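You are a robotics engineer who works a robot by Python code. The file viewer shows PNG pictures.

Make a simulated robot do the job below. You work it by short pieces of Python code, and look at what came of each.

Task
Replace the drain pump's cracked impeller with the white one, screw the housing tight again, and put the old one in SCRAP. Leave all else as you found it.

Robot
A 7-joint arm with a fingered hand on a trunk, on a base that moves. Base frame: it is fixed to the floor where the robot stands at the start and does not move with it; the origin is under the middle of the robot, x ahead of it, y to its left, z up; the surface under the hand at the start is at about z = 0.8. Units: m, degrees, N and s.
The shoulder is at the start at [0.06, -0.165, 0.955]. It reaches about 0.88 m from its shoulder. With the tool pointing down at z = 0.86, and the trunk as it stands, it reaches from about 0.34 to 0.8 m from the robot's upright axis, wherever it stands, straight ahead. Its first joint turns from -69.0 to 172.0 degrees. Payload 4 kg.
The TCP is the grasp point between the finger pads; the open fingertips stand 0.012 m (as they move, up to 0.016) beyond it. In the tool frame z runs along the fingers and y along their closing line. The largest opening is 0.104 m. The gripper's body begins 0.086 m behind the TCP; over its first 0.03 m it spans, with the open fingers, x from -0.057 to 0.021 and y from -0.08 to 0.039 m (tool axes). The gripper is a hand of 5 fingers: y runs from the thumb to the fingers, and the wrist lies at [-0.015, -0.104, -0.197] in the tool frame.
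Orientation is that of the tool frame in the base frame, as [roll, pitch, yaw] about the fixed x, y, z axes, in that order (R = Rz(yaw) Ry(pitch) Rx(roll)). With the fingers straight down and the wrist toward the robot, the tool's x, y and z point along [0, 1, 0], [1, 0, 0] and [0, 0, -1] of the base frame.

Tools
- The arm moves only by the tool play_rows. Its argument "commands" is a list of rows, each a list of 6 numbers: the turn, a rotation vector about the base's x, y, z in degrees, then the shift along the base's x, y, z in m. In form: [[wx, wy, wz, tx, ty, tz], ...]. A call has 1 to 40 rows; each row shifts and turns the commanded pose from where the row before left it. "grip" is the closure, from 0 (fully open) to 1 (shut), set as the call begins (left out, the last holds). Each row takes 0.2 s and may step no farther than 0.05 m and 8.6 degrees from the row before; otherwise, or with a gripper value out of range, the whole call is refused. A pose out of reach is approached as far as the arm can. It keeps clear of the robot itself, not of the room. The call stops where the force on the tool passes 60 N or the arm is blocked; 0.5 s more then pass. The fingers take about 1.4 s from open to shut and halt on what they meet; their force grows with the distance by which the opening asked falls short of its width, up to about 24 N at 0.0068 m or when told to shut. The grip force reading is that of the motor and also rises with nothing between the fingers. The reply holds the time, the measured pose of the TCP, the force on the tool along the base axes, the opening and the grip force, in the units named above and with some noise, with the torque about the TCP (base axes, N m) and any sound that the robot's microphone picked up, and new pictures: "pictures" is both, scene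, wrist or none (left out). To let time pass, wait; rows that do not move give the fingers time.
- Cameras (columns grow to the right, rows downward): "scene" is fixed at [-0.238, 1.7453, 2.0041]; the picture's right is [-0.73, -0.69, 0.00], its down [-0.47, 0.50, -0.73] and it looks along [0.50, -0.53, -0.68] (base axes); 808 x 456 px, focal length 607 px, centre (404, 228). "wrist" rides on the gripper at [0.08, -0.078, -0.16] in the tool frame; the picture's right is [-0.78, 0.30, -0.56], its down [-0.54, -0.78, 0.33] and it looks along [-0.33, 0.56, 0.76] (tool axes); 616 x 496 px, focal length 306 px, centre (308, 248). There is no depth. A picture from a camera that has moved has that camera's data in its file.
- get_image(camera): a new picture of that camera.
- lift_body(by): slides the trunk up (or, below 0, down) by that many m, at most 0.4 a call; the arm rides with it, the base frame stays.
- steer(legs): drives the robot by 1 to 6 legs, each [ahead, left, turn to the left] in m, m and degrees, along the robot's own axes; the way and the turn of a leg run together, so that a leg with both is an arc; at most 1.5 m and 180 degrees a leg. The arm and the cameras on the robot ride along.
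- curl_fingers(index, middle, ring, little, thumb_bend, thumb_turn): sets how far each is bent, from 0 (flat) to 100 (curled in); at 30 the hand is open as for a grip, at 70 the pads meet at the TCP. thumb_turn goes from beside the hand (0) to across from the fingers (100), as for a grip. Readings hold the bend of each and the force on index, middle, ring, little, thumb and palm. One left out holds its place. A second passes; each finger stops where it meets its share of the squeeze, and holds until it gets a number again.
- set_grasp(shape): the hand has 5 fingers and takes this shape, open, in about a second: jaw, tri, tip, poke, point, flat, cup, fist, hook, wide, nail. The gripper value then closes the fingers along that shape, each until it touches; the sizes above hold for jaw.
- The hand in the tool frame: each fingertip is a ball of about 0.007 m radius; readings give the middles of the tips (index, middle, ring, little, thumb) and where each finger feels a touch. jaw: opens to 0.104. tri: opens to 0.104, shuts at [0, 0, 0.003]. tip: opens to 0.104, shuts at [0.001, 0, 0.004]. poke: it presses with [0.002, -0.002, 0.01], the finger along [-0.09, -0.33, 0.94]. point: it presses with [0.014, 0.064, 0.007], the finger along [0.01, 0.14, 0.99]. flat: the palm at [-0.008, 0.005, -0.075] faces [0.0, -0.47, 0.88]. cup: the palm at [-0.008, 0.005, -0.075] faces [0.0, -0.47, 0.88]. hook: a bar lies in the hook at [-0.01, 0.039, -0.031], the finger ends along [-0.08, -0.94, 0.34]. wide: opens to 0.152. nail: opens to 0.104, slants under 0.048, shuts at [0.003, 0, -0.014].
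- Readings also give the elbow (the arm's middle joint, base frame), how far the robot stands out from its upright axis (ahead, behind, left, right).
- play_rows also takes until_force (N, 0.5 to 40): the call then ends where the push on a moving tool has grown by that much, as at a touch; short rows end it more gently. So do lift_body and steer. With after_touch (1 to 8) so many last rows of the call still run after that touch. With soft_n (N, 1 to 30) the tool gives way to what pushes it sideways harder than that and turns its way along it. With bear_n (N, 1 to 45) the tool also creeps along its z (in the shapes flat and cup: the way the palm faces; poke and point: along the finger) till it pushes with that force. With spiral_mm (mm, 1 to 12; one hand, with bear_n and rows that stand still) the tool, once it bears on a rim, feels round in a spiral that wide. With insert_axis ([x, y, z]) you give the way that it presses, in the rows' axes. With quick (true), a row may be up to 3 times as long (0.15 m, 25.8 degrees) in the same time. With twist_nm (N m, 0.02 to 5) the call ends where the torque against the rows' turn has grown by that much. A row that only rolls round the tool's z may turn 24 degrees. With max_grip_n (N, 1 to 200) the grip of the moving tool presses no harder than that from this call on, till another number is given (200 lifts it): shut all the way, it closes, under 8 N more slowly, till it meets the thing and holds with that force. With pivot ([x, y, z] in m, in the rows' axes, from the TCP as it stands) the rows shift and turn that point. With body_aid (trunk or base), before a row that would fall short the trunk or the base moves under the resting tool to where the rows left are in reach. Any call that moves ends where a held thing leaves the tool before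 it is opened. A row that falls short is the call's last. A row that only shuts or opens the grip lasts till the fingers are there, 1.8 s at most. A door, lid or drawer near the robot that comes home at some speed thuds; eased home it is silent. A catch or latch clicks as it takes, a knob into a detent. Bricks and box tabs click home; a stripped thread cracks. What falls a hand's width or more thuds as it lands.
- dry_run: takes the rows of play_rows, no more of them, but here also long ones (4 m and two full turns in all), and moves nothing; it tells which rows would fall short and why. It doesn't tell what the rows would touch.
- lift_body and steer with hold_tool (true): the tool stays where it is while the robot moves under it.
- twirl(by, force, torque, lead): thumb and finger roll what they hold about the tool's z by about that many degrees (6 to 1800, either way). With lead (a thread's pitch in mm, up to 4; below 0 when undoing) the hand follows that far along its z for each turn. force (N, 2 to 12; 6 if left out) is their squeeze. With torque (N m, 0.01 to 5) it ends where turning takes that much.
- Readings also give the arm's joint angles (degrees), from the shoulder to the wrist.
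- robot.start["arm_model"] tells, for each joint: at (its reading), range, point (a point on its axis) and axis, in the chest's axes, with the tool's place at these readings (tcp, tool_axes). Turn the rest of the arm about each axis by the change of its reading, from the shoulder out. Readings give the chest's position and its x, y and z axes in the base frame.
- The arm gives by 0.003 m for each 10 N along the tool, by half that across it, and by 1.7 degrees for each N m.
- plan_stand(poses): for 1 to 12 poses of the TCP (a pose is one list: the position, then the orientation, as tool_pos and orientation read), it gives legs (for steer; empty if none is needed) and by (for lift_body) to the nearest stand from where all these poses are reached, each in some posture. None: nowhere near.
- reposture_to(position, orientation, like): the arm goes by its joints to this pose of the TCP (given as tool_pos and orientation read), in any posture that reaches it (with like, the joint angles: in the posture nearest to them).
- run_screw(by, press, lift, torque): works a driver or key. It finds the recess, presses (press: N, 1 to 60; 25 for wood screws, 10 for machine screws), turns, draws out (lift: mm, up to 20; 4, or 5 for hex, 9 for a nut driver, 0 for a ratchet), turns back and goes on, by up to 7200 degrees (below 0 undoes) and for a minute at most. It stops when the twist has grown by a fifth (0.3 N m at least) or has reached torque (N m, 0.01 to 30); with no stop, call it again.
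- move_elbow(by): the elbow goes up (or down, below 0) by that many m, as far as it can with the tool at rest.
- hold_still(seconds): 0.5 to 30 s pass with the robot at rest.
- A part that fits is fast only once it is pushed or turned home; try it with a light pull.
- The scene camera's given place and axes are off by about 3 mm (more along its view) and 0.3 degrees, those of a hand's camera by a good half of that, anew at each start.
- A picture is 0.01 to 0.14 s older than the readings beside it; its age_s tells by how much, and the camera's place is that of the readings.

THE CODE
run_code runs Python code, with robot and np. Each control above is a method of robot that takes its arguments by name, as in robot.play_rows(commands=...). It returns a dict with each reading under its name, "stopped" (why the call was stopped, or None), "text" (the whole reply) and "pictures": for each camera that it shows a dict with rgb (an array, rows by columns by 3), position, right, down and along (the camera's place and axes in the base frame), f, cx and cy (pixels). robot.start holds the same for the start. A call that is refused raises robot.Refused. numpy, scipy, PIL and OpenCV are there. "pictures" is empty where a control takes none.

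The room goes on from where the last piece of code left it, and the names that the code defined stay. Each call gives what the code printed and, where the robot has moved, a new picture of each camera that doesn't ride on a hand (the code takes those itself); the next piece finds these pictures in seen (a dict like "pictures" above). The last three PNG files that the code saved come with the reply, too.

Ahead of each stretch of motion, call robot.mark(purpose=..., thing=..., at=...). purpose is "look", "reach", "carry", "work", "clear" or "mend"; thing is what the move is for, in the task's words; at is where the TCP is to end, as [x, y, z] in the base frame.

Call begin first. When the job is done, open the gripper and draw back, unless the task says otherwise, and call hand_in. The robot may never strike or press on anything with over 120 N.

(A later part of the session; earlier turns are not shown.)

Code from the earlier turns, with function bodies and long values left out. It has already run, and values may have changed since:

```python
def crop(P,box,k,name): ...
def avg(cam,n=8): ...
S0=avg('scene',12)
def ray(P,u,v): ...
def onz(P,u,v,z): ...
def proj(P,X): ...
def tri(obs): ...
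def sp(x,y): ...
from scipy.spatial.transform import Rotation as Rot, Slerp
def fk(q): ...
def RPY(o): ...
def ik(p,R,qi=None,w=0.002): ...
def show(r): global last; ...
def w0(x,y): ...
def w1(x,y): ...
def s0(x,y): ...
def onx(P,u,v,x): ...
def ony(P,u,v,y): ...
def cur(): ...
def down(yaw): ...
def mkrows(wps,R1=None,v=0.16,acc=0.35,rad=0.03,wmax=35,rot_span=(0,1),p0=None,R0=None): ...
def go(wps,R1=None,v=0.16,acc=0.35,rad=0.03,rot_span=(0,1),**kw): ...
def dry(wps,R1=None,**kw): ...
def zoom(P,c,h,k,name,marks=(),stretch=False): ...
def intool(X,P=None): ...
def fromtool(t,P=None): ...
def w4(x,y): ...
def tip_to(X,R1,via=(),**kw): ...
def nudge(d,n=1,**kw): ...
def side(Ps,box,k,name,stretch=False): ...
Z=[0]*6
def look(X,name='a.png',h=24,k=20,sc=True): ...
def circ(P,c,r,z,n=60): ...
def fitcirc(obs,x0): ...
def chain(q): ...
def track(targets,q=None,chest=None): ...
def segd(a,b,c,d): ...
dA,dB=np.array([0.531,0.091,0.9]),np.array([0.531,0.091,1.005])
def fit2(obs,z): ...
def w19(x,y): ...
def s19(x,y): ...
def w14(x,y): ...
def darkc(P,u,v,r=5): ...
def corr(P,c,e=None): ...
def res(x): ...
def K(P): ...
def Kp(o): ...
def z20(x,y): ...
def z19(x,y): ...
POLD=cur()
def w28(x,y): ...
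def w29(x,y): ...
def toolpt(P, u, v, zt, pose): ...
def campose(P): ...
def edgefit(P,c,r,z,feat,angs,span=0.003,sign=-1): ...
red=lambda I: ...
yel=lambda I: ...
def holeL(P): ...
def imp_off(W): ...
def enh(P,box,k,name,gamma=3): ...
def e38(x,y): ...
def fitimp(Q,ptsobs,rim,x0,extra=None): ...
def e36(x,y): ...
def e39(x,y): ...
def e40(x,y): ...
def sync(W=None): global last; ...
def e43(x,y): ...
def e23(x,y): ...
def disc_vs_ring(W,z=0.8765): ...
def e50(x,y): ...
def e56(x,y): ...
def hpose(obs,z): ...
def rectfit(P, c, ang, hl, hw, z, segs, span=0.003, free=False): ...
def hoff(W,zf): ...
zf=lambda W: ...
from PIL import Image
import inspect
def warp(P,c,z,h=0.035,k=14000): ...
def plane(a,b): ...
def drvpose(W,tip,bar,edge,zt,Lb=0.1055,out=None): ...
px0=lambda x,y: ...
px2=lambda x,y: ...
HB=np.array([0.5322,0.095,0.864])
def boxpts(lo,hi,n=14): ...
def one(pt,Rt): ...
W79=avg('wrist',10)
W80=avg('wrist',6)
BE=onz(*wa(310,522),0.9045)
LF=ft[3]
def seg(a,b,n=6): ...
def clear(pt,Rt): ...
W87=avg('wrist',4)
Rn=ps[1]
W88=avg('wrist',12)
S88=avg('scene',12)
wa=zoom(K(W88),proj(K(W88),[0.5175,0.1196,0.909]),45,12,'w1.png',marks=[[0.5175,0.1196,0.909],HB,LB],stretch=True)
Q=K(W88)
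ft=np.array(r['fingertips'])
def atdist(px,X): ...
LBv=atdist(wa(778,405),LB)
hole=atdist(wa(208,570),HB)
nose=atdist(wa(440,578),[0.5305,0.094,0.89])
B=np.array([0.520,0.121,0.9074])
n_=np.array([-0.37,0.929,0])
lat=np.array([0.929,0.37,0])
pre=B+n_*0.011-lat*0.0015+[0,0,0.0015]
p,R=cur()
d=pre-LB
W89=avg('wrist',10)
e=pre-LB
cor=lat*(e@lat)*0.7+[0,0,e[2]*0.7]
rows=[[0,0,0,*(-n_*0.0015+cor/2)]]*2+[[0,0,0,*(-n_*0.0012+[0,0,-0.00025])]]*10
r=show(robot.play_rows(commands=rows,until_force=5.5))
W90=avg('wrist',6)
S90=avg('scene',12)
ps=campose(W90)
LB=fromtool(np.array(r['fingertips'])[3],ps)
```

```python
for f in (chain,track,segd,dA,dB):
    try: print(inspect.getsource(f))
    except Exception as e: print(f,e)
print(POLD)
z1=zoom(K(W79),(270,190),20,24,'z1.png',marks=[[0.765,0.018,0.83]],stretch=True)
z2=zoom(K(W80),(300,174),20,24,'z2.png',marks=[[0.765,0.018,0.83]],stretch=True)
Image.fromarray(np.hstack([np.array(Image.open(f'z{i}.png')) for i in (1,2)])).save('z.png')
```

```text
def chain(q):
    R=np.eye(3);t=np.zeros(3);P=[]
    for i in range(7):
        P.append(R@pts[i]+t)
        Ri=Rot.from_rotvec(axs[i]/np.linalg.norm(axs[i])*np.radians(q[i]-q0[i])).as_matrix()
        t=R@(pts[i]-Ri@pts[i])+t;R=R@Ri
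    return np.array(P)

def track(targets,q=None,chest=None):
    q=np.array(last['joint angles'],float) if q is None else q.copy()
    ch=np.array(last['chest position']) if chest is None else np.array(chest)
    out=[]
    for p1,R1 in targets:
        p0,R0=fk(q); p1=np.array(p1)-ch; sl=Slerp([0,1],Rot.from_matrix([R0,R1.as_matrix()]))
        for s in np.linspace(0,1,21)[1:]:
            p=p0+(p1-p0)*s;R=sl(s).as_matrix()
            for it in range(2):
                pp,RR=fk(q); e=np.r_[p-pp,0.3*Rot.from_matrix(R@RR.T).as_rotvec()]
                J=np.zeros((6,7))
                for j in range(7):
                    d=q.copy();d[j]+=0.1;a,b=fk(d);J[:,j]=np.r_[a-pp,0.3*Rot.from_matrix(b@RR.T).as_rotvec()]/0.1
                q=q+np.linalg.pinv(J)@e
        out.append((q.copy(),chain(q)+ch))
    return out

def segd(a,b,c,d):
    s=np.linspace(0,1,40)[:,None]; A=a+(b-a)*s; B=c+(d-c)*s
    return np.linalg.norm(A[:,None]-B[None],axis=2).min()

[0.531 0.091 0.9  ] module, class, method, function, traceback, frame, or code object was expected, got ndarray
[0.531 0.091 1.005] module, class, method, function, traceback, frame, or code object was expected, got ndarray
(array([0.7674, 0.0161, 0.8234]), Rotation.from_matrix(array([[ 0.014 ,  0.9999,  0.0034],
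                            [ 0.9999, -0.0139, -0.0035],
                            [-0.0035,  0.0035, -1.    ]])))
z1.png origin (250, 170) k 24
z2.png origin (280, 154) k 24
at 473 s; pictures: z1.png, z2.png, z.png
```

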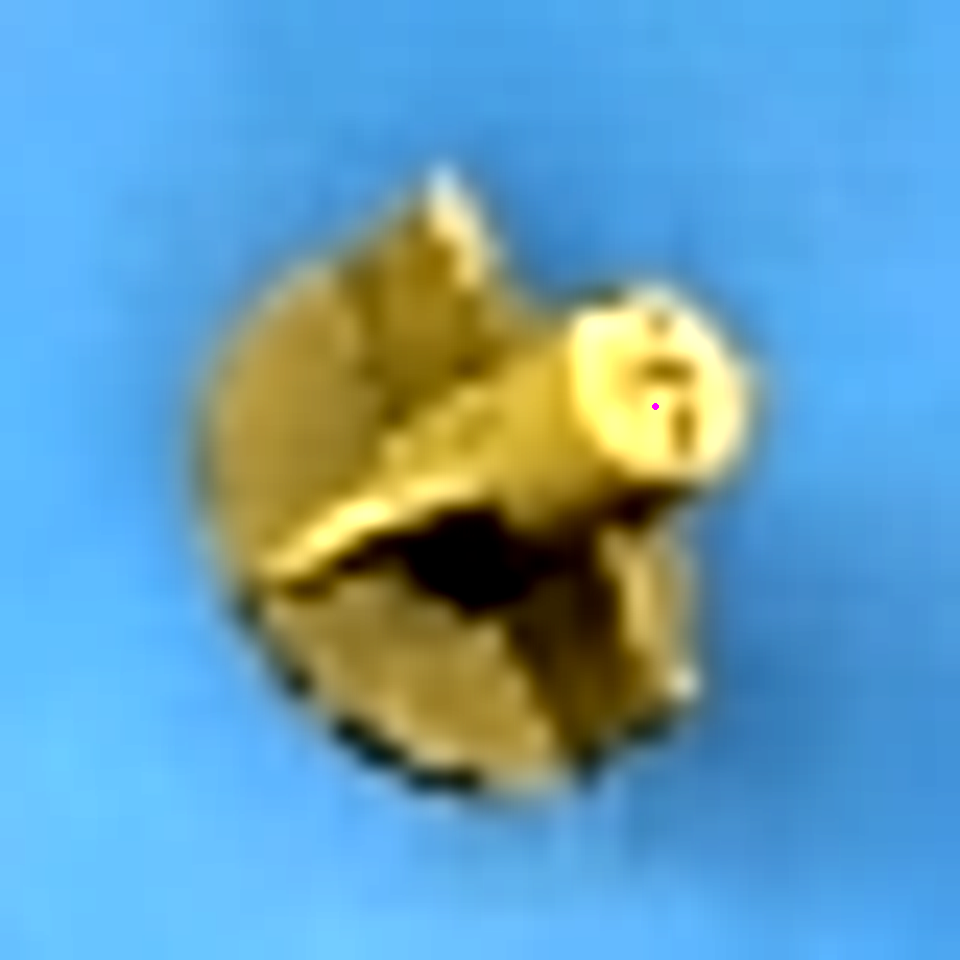

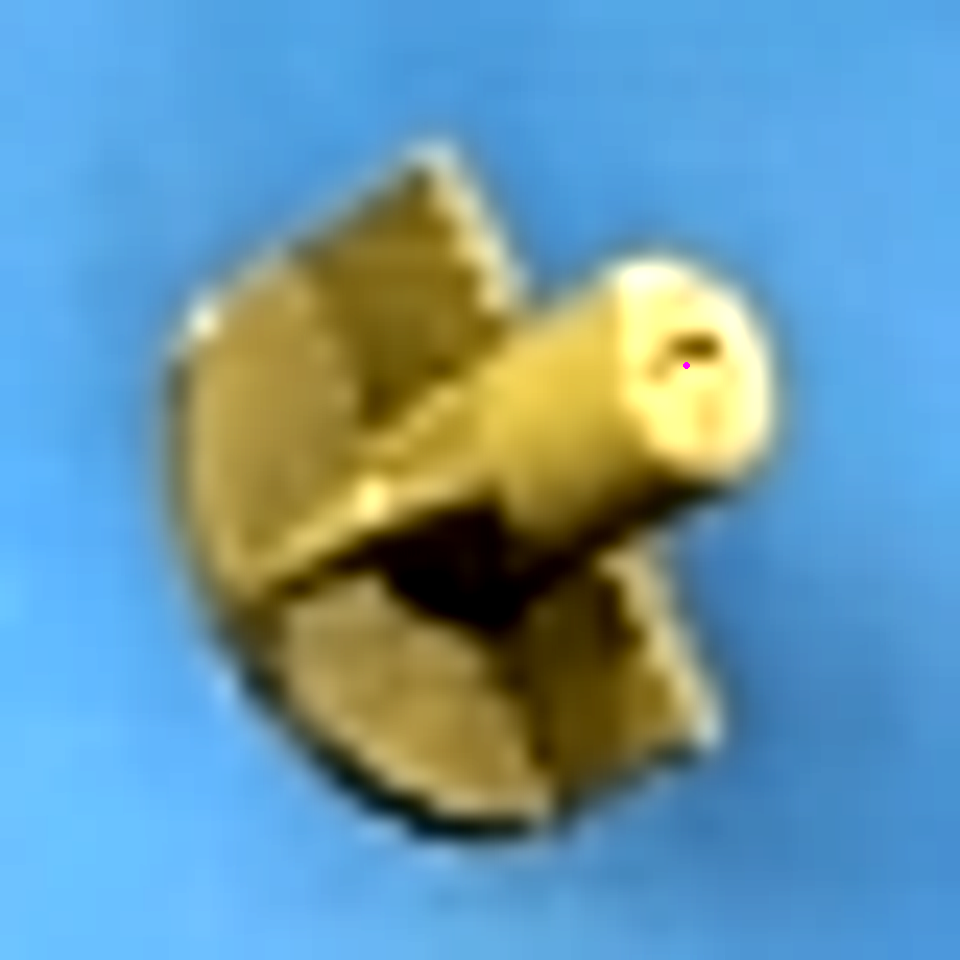

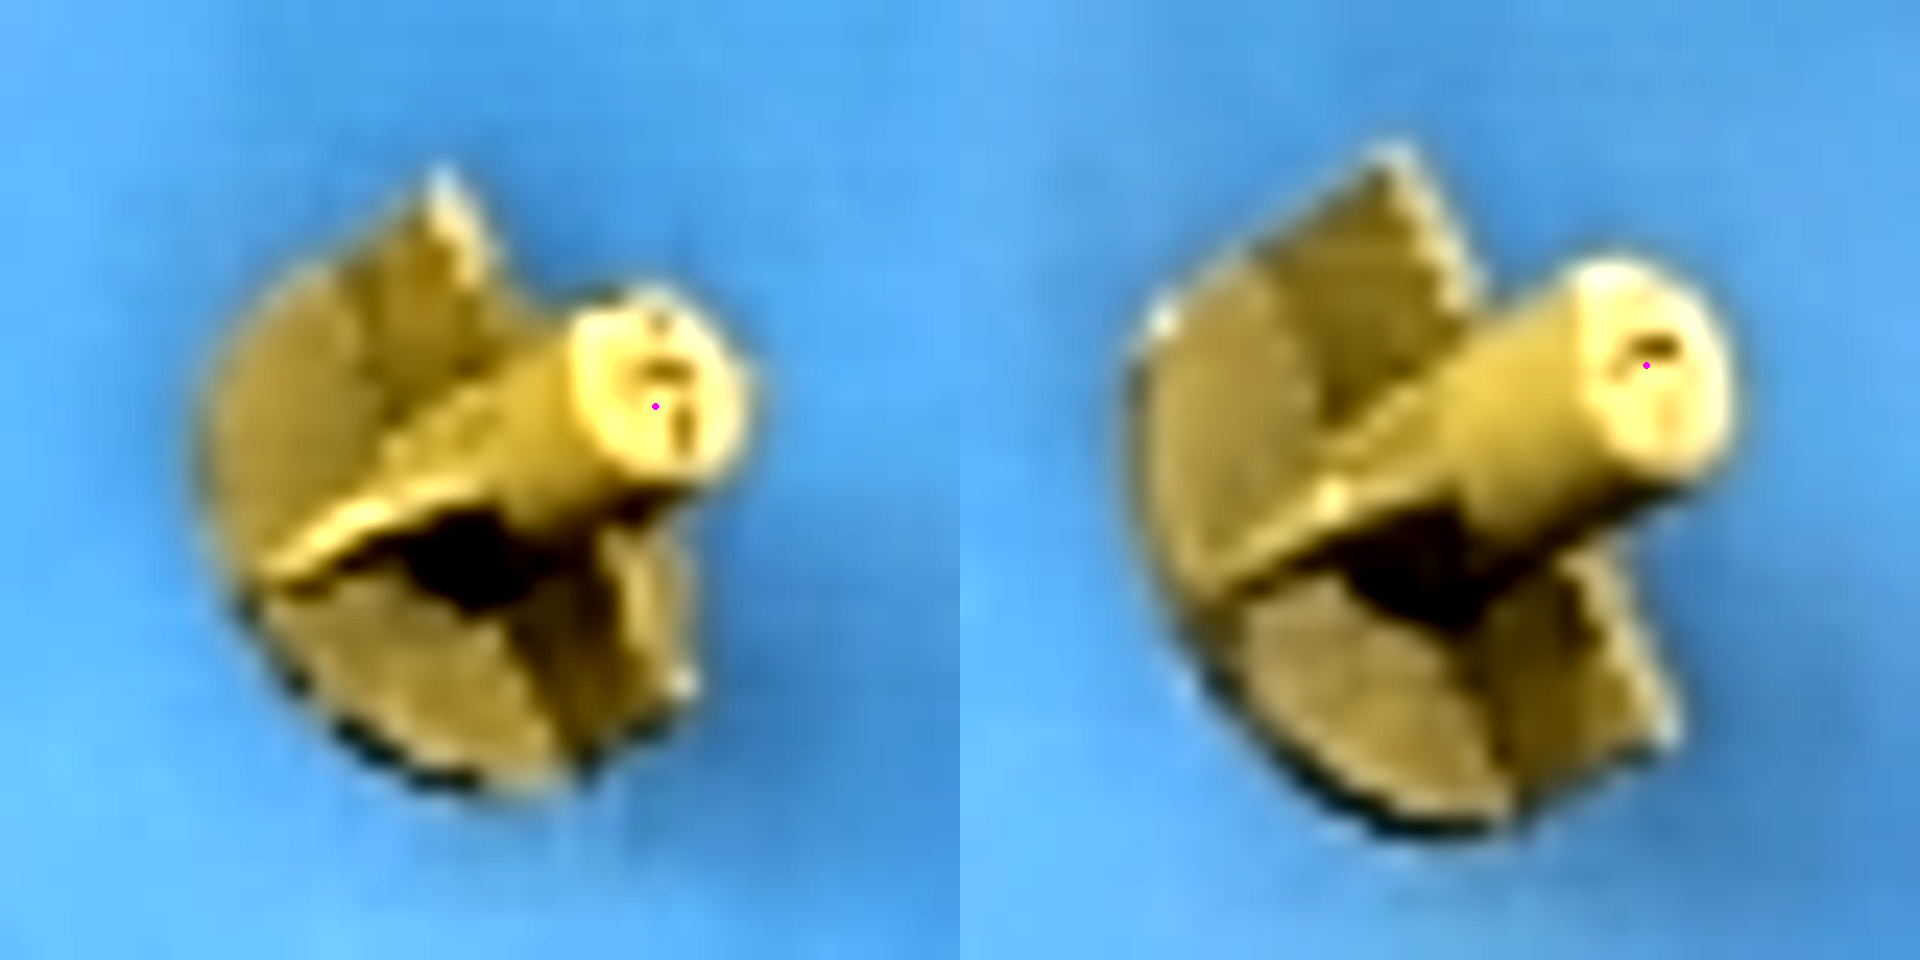

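```python
sync(W90); p,R=cur(); R1=down(89)
lead=[[0,0,0,0.002,0.0004,0],[0,0,0,0.002,0.0006,0],[0,0,0,0.002,0.001,0]]
p1=p+np.sum(lead,0)[3:]
wps=[p1+[0.0,0.045,0.012],[0.60,0.205,0.975],[0.745,0.12,0.985],[0.7655,0.025,0.945]]
rows=lead+mkrows(wps,R1,0.2,0.3,0.04,rot_span=(0.15,0.8),p0=p1)
print(len(rows))
pp,RR=p.copy(),R; tg=[]
u=np.array([0.26,-0.966,0]); DC=np.array([0.531,0.094,0])
for w_ in rows:
    pp=pp+w_[3:]; RR=Rot.from_rotvec(np.radians(w_[:3]))*RR; tg.append((pp.copy(),RR))
tg.append((np.array([0.7665,0.0165,0.8234]),R1))
tr=track(tg)
for (pp,RR),(q,ch) in zip(tg,tr):
    cam=pp+RR.apply([0.08,-0.078,-0.16])
    print(pp.round(3),clear(pp,RR),'forearm',round(segd(ch[3],ch[5],dA,dB+[0,0,0.02]),3),'hand',round(segd(ch[5],pp+RR.apply([-0.015,0,-0.08]),dA,dB+[0,0,0.02]),3),'cam',round(segd(cam,cam,dA,dB+[0,0,0.02]),3),'red',round(segd(ch[3],ch[5],np.array([0.448,0.098,0.9]),np.array([0.448,0.098,0.993])),3))
print(robot.dry_run(commands=rows)['text'])
```

```text
18
[0.485 0.151 0.874] [-0.003  0.026  0.014] forearm 0.185 hand 0.098 cam 0.242 red 0.126
[0.487 0.152 0.874] [-0.003  0.026  0.014] forearm 0.184 hand 0.097 cam 0.242 red 0.125
[0.489 0.153 0.874] [-0.003  0.027  0.015] forearm 0.182 hand 0.097 cam 0.242 red 0.124
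[0.489 0.158 0.875] [0.001 0.033 0.02 ] forearm 0.182 hand 0.102 cam 0.246 red 0.125
[0.489 0.175 0.88 ] [0.016 0.049 0.033] forearm 0.181 hand 0.117 cam 0.261 red 0.128
[0.498 0.197 0.893] [0.034 0.072 0.058] forearm 0.177 hand 0.134 cam 0.276 red 0.133
[0.527 0.2   0.917] [0.043 0.081 0.076] forearm 0.174 hand 0.129 cam 0.265 red 0.142
[0.557 0.202 0.941] [0.056 0.096 0.095] forearm 0.172 hand 0.128 cam 0.253 red 0.153
[0.588 0.202 0.963] [0.068 0.115 0.112] forearm 0.17 hand 0.133 cam 0.247 red 0.165
[0.622 0.191 0.976] [0.068 0.13  0.117] forearm 0.163 hand 0.14 cam 0.234 red 0.17
[0.655 0.173 0.979] [0.071 0.147 0.111] forearm 0.151 hand 0.144 cam 0.218 red 0.171
[0.688 0.153 0.981] [0.087 0.17  0.106] forearm 0.144 hand 0.154 cam 0.208 red 0.175
[0.721 0.134 0.983] [0.113 0.197 0.105] forearm 0.143 hand 0.17 cam 0.207 red 0.18
[0.745 0.105 0.978] [0.129 0.218 0.099] forearm 0.144 hand 0.181 cam 0.202 red 0.183
[0.755 0.072 0.965] [0.136 0.229 0.086] forearm 0.144 hand 0.183 cam 0.189 red 0.184
[0.761 0.046 0.954] [0.145 0.238 0.075] forearm 0.147 hand 0.187 cam 0.181 red 0.186
[0.764 0.03  0.947] [0.151 0.245 0.069] forearm 0.15 hand 0.19 cam 0.178 red 0.187
[0.766 0.025 0.945] [0.154 0.247 0.067] forearm 0.151 hand 0.192 cam 0.178 red 0.187
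[0.766 0.016 0.823] [ 0.157  0.25  -0.013] forearm 0.113 hand 0.157 cam 0.159 red 0.147
every row is in reach
fingertips at the last pose, as now bent (base frame): [[0.804, 0.029, 0.941], [0.805, 0.012, 0.941], [0.803, -0.005, 0.945], [0.806, -0.018, 0.958], [0.722, 0.025, 0.942]]
at 473 s; pictures: scene
```

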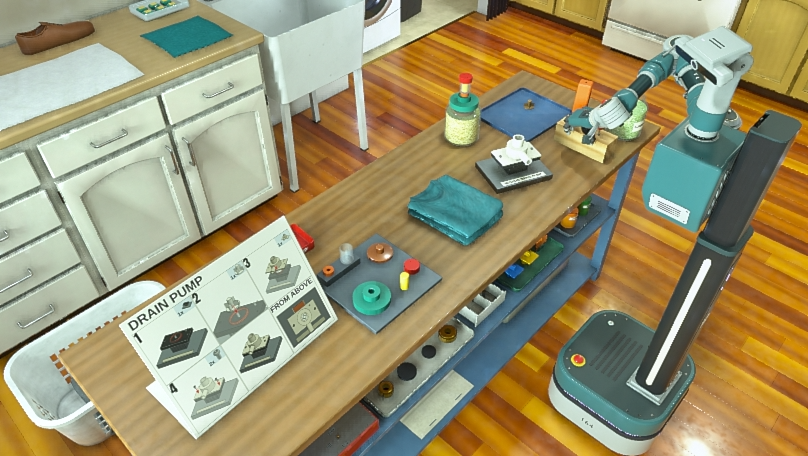

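```python
robot.mark(purpose='reach',thing='cracked impeller',at=[0.7665,0.0165,0.858])
r=show(robot.play_rows(commands=rows))
r=show(robot.set_grasp(shape='tip'))
W91=sync(); 
r=go([[0.7665,0.0168,0.858]],down(89),v=0.12,grip=0.70)
print(r['fingertips'])
W92=avg('wrist',10); S92=avg('scene',10); ps=campose(W92); print(ps[0])
wa=zoom(K(W92),proj(K(W92),[0.765,0.018,0.835]),45,12,'w1.png',marks=[[0.765,0.018,0.83]]+[fromtool(t,ps) for t in np.array(r['fingertips'])[[0,4]]],stretch=True)
Image.fromarray(np.hstack([np.array(Image.fromarray(P['rgb'][70:170,555:625]).resize((700,1000),Image.BICUBIC)) for P in (S0,S92)])).save('cmp.png')
```

```text
time_s: 476.5 | stopped: None | tool_pos: [0.7626, 0.0242, 0.9452] | orientation: [180.0, -0.1, 88.9] | contact_force: [-0.4, -0.7, 1.1] | torque: [-0.02, 0.0, 0.0] | grip_width: 0.0648 | grasp_force: 0.0 | finger forces: [0.0, 0.0, 0.1, 0.0, 0.1, 0.0] | joint angles: [95.3, 46.9, -88.9, 65.2, -102.1, 61.2, -157.7]
  >> joints allow a turn about the tool's z of: [90.0, 0.0]
time_s: 477.4 | stopped: None | tool_pos: [0.7624, 0.0243, 0.9452] | orientation: [180.0, 0.0, 88.9] | contact_force: [0.5, 0.6, -0.2] | torque: [0.0, 0.01, 0.01] | grip_width: 0.0984 | grasp_force: 0.0 | finger forces: [0.0, 0.0, 0.1, 0.1, 0.0, 0.0] | joint angles: [95.3, 46.9, -88.9, 65.2, -102.2, 61.2, -157.7]
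time_s: 479.2 | stopped: None | tool_pos: [0.766, 0.0162, 0.8592] | orientation: [180.0, 0.0, 88.9] | contact_force: [0.1, 0.1, -0.6] | torque: [0.01, -0.01, 0.01] | grip_width: 0.0294 | grasp_force: 0.0 | finger forces: [0.1, 0.0, 0.0, 0.1, 0.0, 0.0] | joint angles: [88.3, 46.9, -92.3, 63.6, -103.3, 51.4, -156.9]
  >> joints allow a turn about the tool's z of: [90.0, 0.0]
[[0.0009, 0.018, 0.0034], [-0.0088, -0.0036, -0.0483], [-0.0256, -0.007, -0.0563], [-0.0372, -0.0074, -0.0617], [0.0, -0.02, 0.0023]]
[0.7669 0.0152 0.8586]
w1.png origin (238, 268) k 12
at 479 s; pictures: scene, w1.png, cmp.png
```

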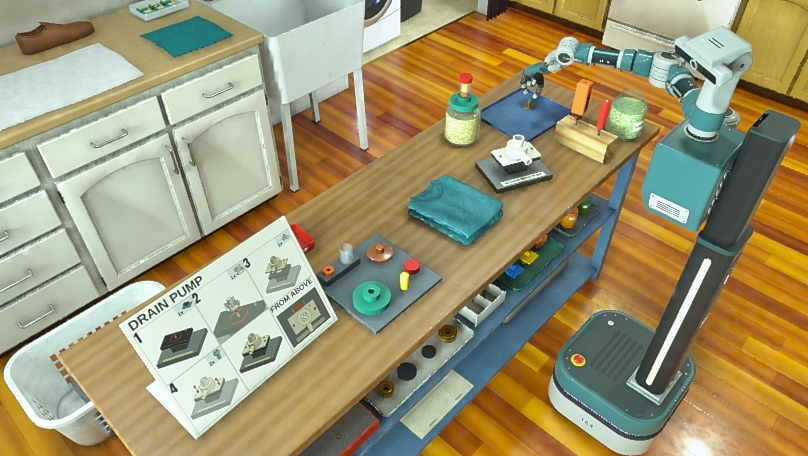

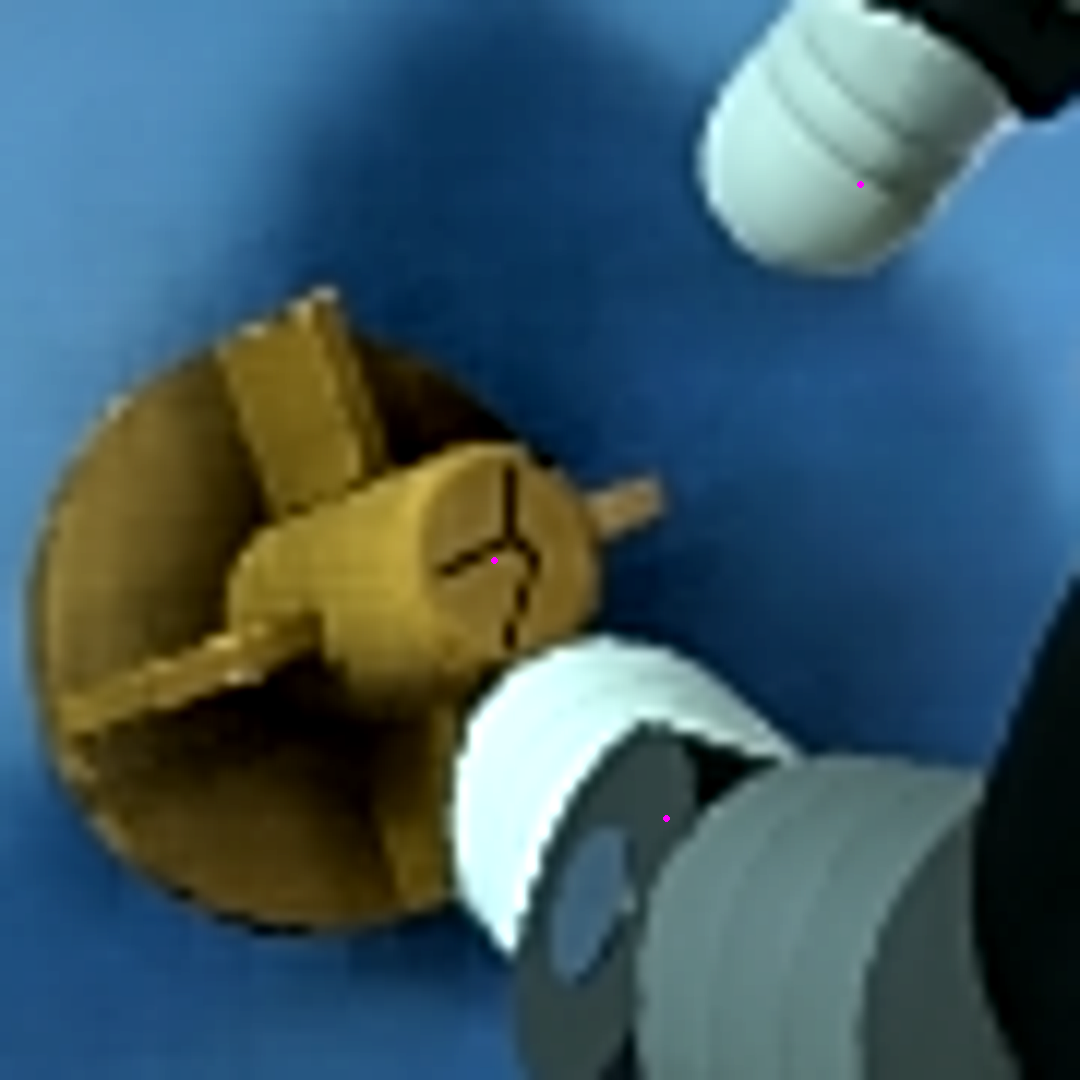

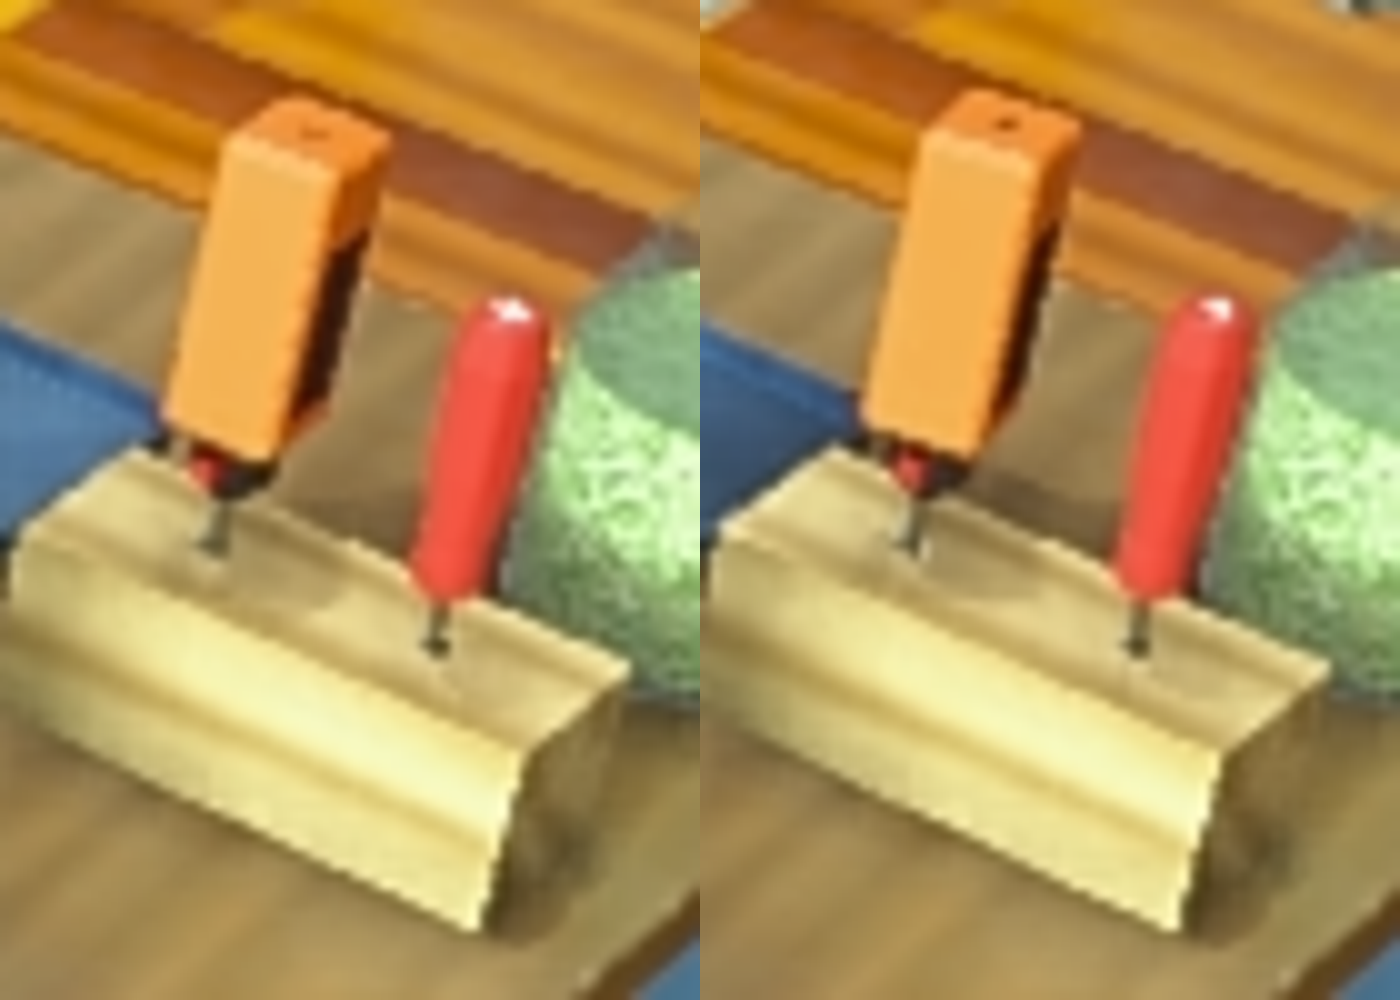

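```python
hub=onz(*wa(510,555),0.83); print(hub)
sync(W92); p,R=cur()
T=hub-R.apply([0.001,-0.0015,0]); T[2]=0.8232; print(T,T-p)
robot.mark(purpose='reach',thing='cracked impeller',at=list(T))
d=T-p
rows=[[0,0,0,d[0]*a,d[1]*a,d[2]*b] for a,b in ((0.4,0.12),(0.4,0.2),(0.2,0.22),(0,0.2),(0,0.14),(0,0.08),(0,0.04))]
r=show(robot.play_rows(commands=rows,until_force=4))
W93=avg('wrist',8); ps=campose(W93); print(ps[0])
wa=zoom(K(W93),proj(K(W93),[0.765,0.018,0.825]),45,12,'w1.png',marks=[fromtool([0.001,-0.0015,ps[0][2]-0.83],ps)],stretch=True)
```

```text
[0.7657 0.0172 0.83  ]
[0.7672 0.0162 0.8232] [ 0.0004  0.001  -0.0354]
time_s: 481.1 | stopped: None | tool_pos: [0.7654, 0.0158, 0.8224] | orientation: [180.0, 0.0, 88.9] | contact_force: [-0.8, 0.2, -0.1] | torque: [0.02, -0.02, -0.02] | grip_width: 0.0295 | grasp_force: 0.0 | finger forces: [0.0, 0.0, 0.0, 0.0, 0.1, 0.0] | joint angles: [84.8, 46.2, -92.8, 62.3, -104.4, 47.6, -156.3]
  >> joints allow a turn about the tool's z of: [90.0, 0.0]
[0.767  0.0167 0.8221]
w1.png origin (261, 263) k 12
at 481 s; pictures: scene, w1.png
```

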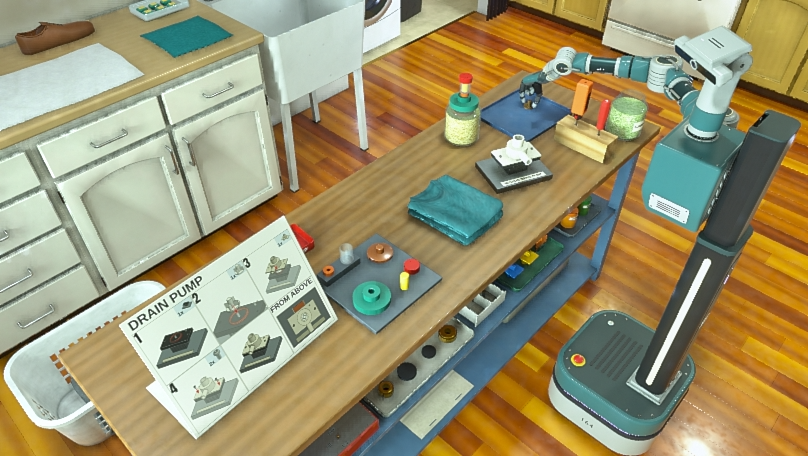

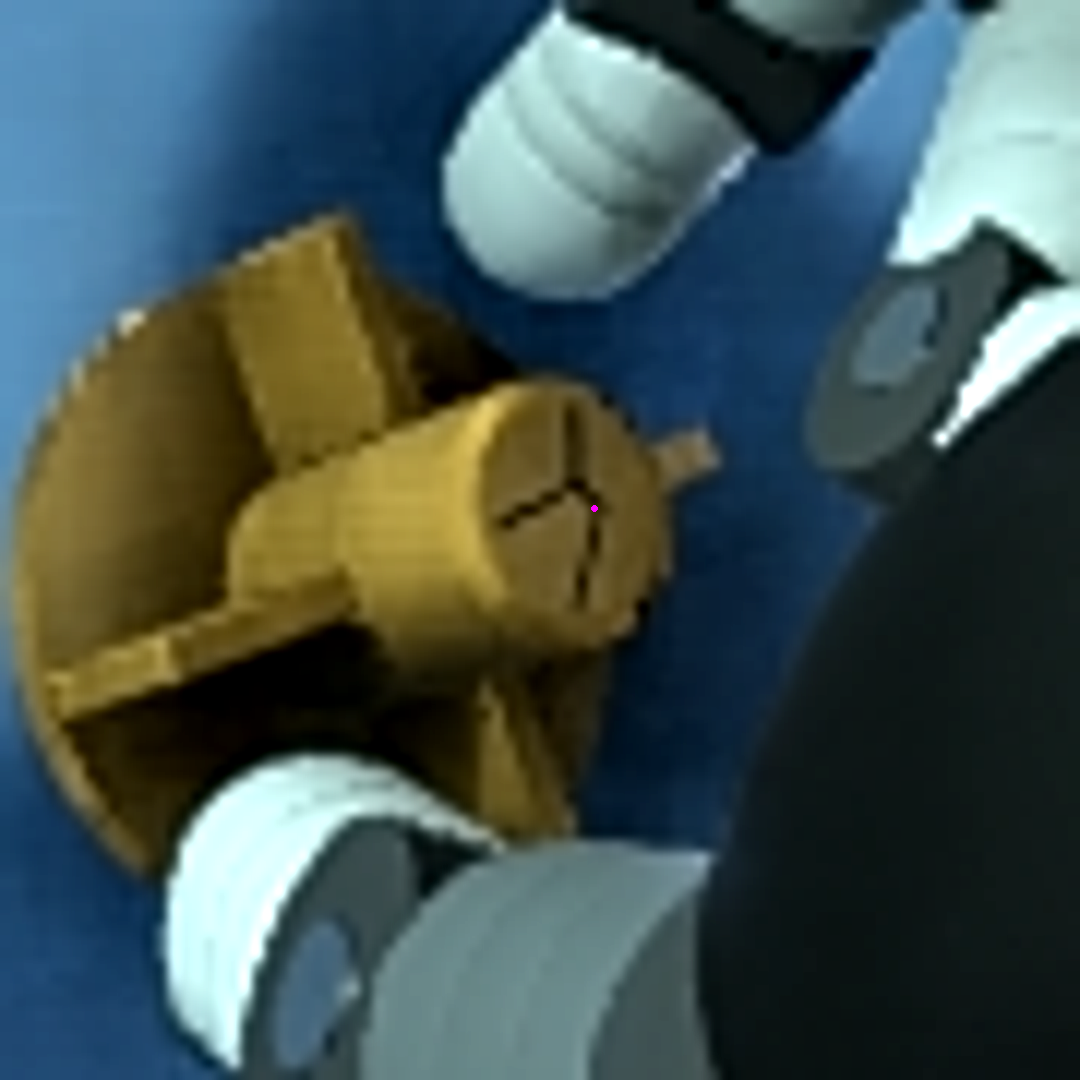

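```python
r=show(robot.play_rows(commands=[Z],grip=1.0,max_grip_n=14))
robot.mark(purpose='carry',thing='cracked impeller',at=[0.765,0.02,0.87])
r=show(robot.play_rows(commands=[[0,0,0,0,0,d] for d in (0.004,0.008,0.012,0.014,0.010)]))
W94=avg('wrist',8); S94=avg('scene',12); ps=campose(W94); print(ps[0])
wa=zoom(K(W94),(300,310),50,10,'w1.png',stretch=True)
sb=zoom(S94,(300,262),55,10,'s1.png')
```

```text
time_s: 482.9 | stopped: None | tool_pos: [0.7654, 0.0157, 0.8225] | orientation: [180.0, 0.0, 88.9] | contact_force: [-0.5, -0.2, 0.5] | torque: [0.01, -0.01, 0.04] | grip_width: 0.0088 | grasp_force: 5.9 | finger forces: [5.6, 0.1, 0.0, 0.0, 5.5, 0.0] | joint angles: [84.8, 46.2, -92.8, 62.3, -104.4, 47.6, -156.3]
  >> mean force: [0.08, 0.09, -0.03]
  >> touch: [[-0.0007, 0.0074, 0.0038], -, -, -, [-0.001, -0.0073, 0.0033]]
  >> joints allow a turn about the tool's z of: [90.0, 0.0]
time_s: 484.3 | stopped: None | tool_pos: [0.7672, 0.0161, 0.8715] | orientation: [180.0, 0.0, 88.9] | contact_force: [0.3, -0.3, -0.4] | torque: [0.01, 0.02, -0.01] | grip_width: 0.0088 | grasp_force: 6.7 | finger forces: [5.5, 0.0, 0.0, 0.0, 5.4, 0.0] | joint angles: [89.0, 46.9, -91.5, 63.6, -103.2, 52.8, -157.3]
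  >> touch: [[0.0002, 0.0072, 0.004], -, -, -, [0.0002, -0.0069, 0.0024]]
  >> joints allow a turn about the tool's z of: [90.0, 0.0]
[0.7685 0.0161 0.8711]
w1.png origin (250, 260) k 10
s1.png origin (245, 207) k 10
at 484 s; pictures: scene, w1.png, s1.png
```

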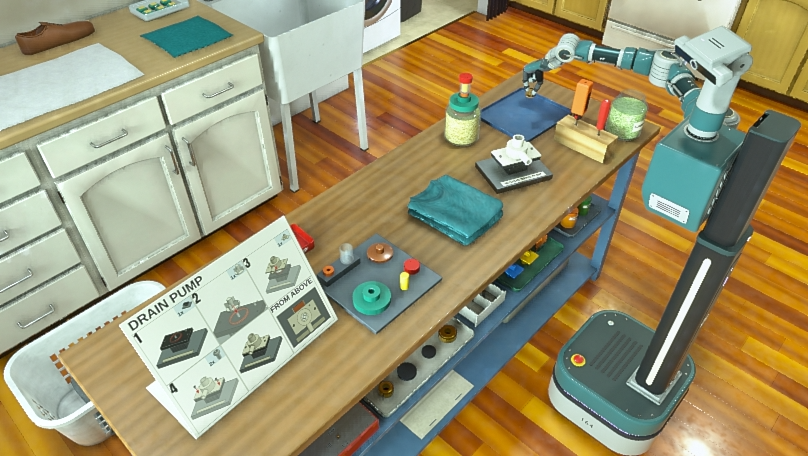

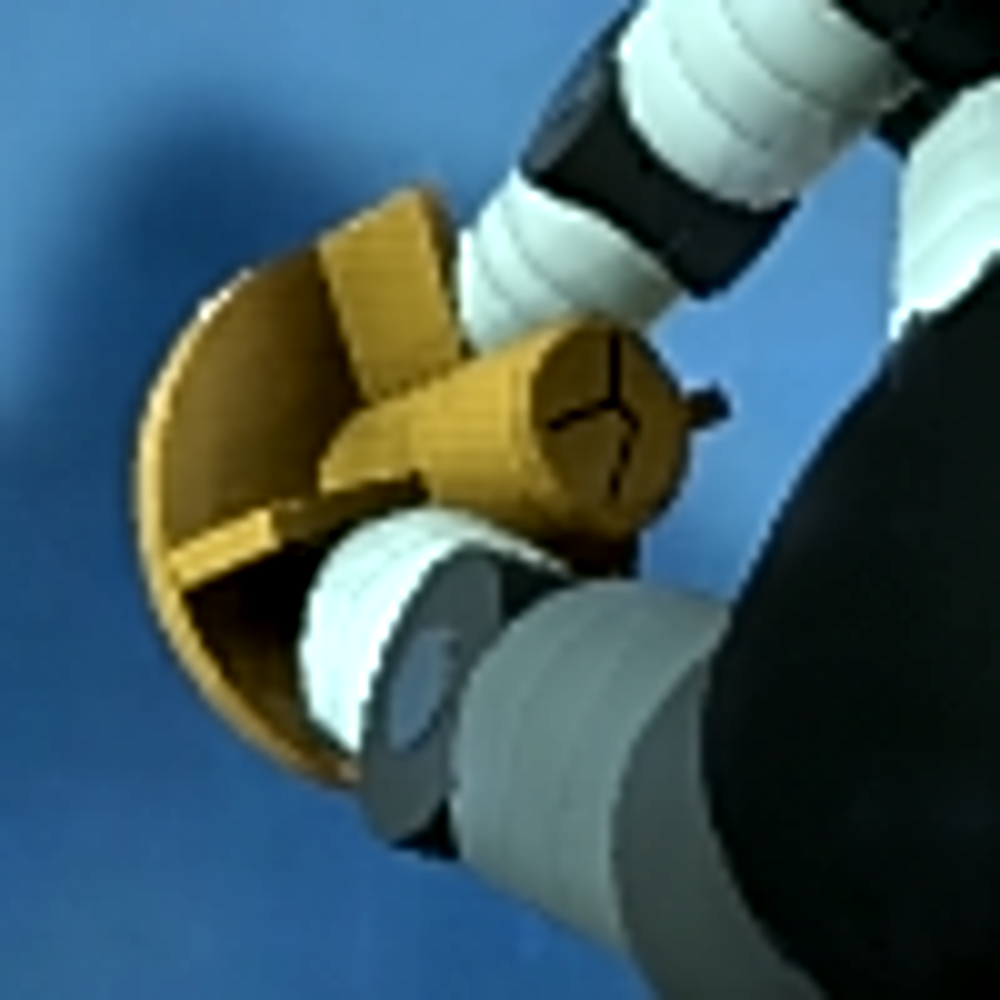

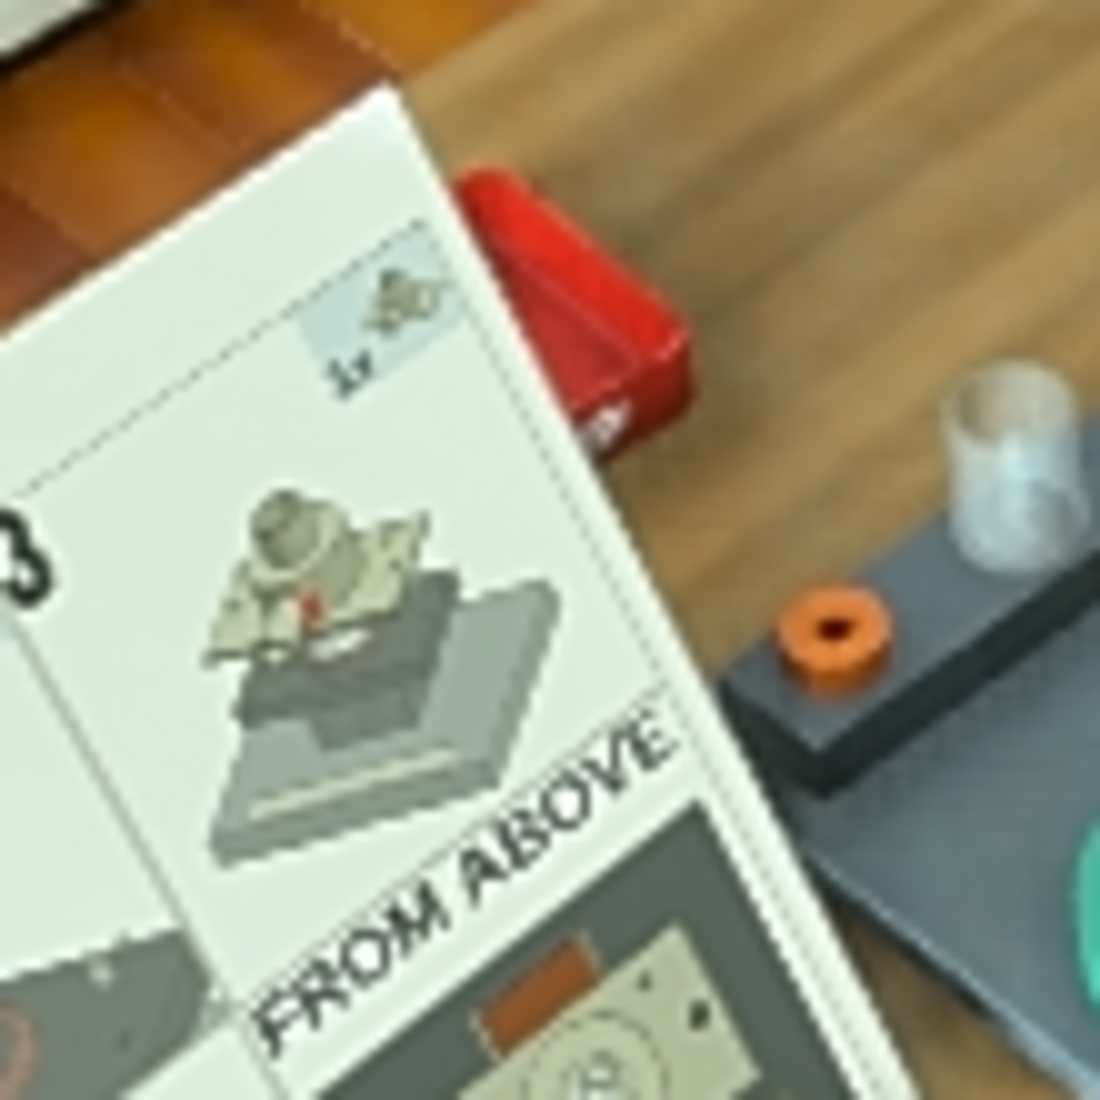

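```python
b0=onz(*sb(686,408),0.80); print('bin bottom corner',b0)
for z in (0.825,0.83,0.835): print(z,onz(*sb(690,335),z),onz(*sb(497,168),z),onz(*sb(565,412),z))
def on_y(px,y):
    d=ray(*px); P=px[0]; return P['position']+d*(y-P['position'][1])/d[1]
print('board foot',onz(S94,338,319,0.80),onz(S94,197,438,0.80))
for y in (1.165,1.175,1.185): print(on_y(sb(388,83),y), on_y((S94,119.5,323),y+0.422))
print('glass',onz(*sb(1020,530),0.82),on_y(sb(1012,400),onz(*sb(1020,530),0.82)[1]))
for Y in (105,115,125,135):
    for lean in (0,15):
        Rt=Rot.from_rotvec(np.radians(-lean)*np.array([-np.sin(np.radians(Y-90)),np.cos(np.radians(Y-90)),0]))*down(Y)
        e=list(Rt.as_euler('xyz',degrees=True))
        t=robot.plan_stand(poses=[[0.82,1.075,0.825]+e,[0.80,1.04,0.97]+e])
        print(Y,lean,'z',Rt.apply([0,0,1]).round(2),'cam',(np.array([0.82,1.075,0.825])+Rt.apply([0.08,-0.078,-0.16])).round(3),t['text'].replace('\n',' ; '))
```

```text
bin bottom corner [0.7755 1.0429 0.8   ]
0.825 [0.7756 1.038  0.825 ] [0.8684 1.0313 0.825 ] [0.7774 1.0813 0.825 ]
0.83 [0.7713 1.041  0.83  ] [0.8637 1.0343 0.83  ] [0.7731 1.0842 0.83  ]
0.835 [0.767 1.044 0.835] [0.859  1.0373 0.835 ] [0.7688 1.087  0.835 ]
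board foot [0.5378 1.1654 0.8   ] [0.5179 1.5848 0.8   ]
[0.7012 1.165  1.0478] [0.6913 1.587  1.0408]
[0.685  1.175  1.0642] [0.6326 1.597  1.1016]
[0.6688 1.185  1.0807] [0.5739 1.607  1.1625]
glass [0.6572 1.0229 0.82  ] [0.6555 1.0229 0.8707]
105 0 z [ 0.  0. -1.] cam [0.724 1.132 0.985] legs: [[0.075, 0.6, 0.0], [0.0, 0.0, 30.0]] ; by: 0.0
105 15 z [ 0.25  0.07 -0.97] cam [0.687 1.122 0.959] legs: [[0.075, 0.6, 0.0], [0.0, 0.0, 15.0]] ; by: 0.0
115 0 z [ 0.  0. -1.] cam [0.715 1.115 0.985] legs: [[0.075, 0.6, 0.0], [0.0, 0.0, 30.0]] ; by: 0.0
115 15 z [ 0.23  0.11 -0.97] cam [0.68  1.098 0.959] legs: [[0.075, 0.6, 0.0], [0.0, 0.0, 15.0]] ; by: 0.0
125 0 z [ 0.  0. -1.] cam [0.71  1.096 0.985] legs: [[0.075, 0.6, 0.0], [0.0, 0.0, 30.0]] ; by: 0.0
125 15 z [ 0.21  0.15 -0.97] cam [0.678 1.074 0.959] legs: [[0.075, 0.6, 0.0], [0.0, 0.0, 15.0]] ; by: 0.0
135 0 z [ 0.  0. -1.] cam [0.708 1.076 0.985] legs: [[0.075, 0.6, 0.0], [0.0, 0.0, 30.0]] ; by: 0.0
135 15 z [ 0.18  0.18 -0.97] cam [0.681 1.049 0.959] legs: [[0.075, 0.525, 0.0], [0.0, 0.0, 30.0]] ; by: 0.0
at 484 s; pictures: scene
```

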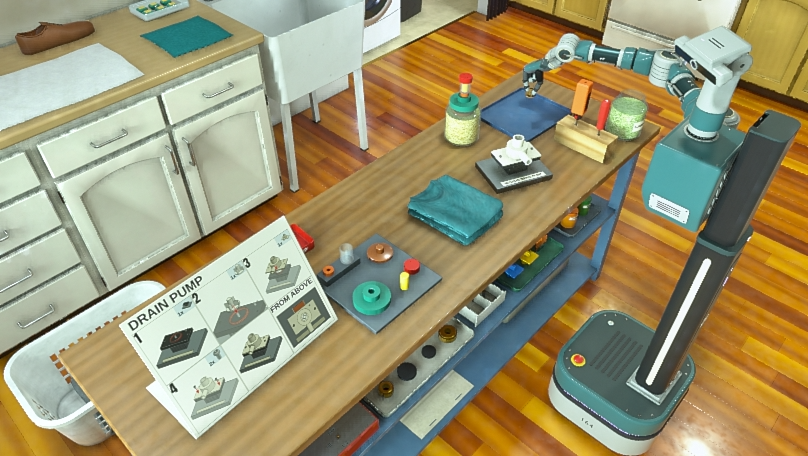

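```python
sync(W94)
robot.mark(purpose='carry',thing='cracked impeller',at=[0.82,1.08,0.83])
wps=[[0.752,0.022,0.945],[0.69,0.05,1.0]]
dry(wps,down(89))
r=go(wps,down(89),v=0.15,acc=0.3)
assert r['stopped'] is None and r['grip_width']>0.006 and r['elbow'][2]>1.11, r['elbow']
print(r['elbow'])
r=show(robot.steer(legs=[[0.015,0.666,0]]))
print(r['robot x, y, heading'],r['elbow'],r['chest position'])
W95=avg('wrist',8); ps=campose(W95); print(ps[0])
Image.fromarray(W95['rgb']).resize((1232,992),Image.BICUBIC).save('w.png')
```

```text
every row is in reach
fingertips at the last pose, as now bent (base frame): [[0.7, 0.051, 0.995], [0.687, 0.042, 1.058], [0.683, 0.025, 1.065], [0.683, 0.013, 1.07], [0.676, 0.05, 0.996]]
time_s: 486.4 | stopped: None | tool_pos: [0.6889, 0.049, 0.9995] | orientation: [-179.8, 0.1, 89.2] | contact_force: [0.0, 0.0, 0.6] | torque: [0.01, -0.02, -0.03] | grip_width: 0.0102 | grasp_force: 6.2 | finger forces: [5.6, 0.0, 0.1, 0.0, 5.4, 0.1] | joint angles: [102.7, 55.9, -89.6, 86.0, -103.4, 69.9, -147.0]
  >> touch: [[0.0, 0.0062, 0.0025], -, -, -, [0.0002, -0.0082, 0.0034]]
  >> joints allow a turn about the tool's z of: [130.0, -10.0]
[0.3047, -0.1008, 1.1339]
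time_s: 490.2 | stopped: None | tool_pos: [0.7043, 0.7241, 0.9995] | orientation: [-179.7, 0.0, 89.2] | contact_force: [-0.5, 1.1, 0.1] | torque: [0.02, -0.01, -0.01] | grip_width: 0.0102 | grasp_force: 6.5 | finger forces: [5.4, 0.0, 0.0, 0.1, 5.5, 0.1] | joint angles: [102.6, 56.0, -89.6, 86.0, -103.3, 69.9, -147.1]
  >> touch: [[0.0006, 0.0077, 0.0038], -, -, -, [0.0016, -0.0065, 0.003]]
[0.0537, 1.0119, 0.0] [0.3167, 0.5726, 1.1316] [0.0586, 1.0048, 1.0897]
[0.7038 0.7238 0.9991]
at 490 s; pictures: scene, w.png
```

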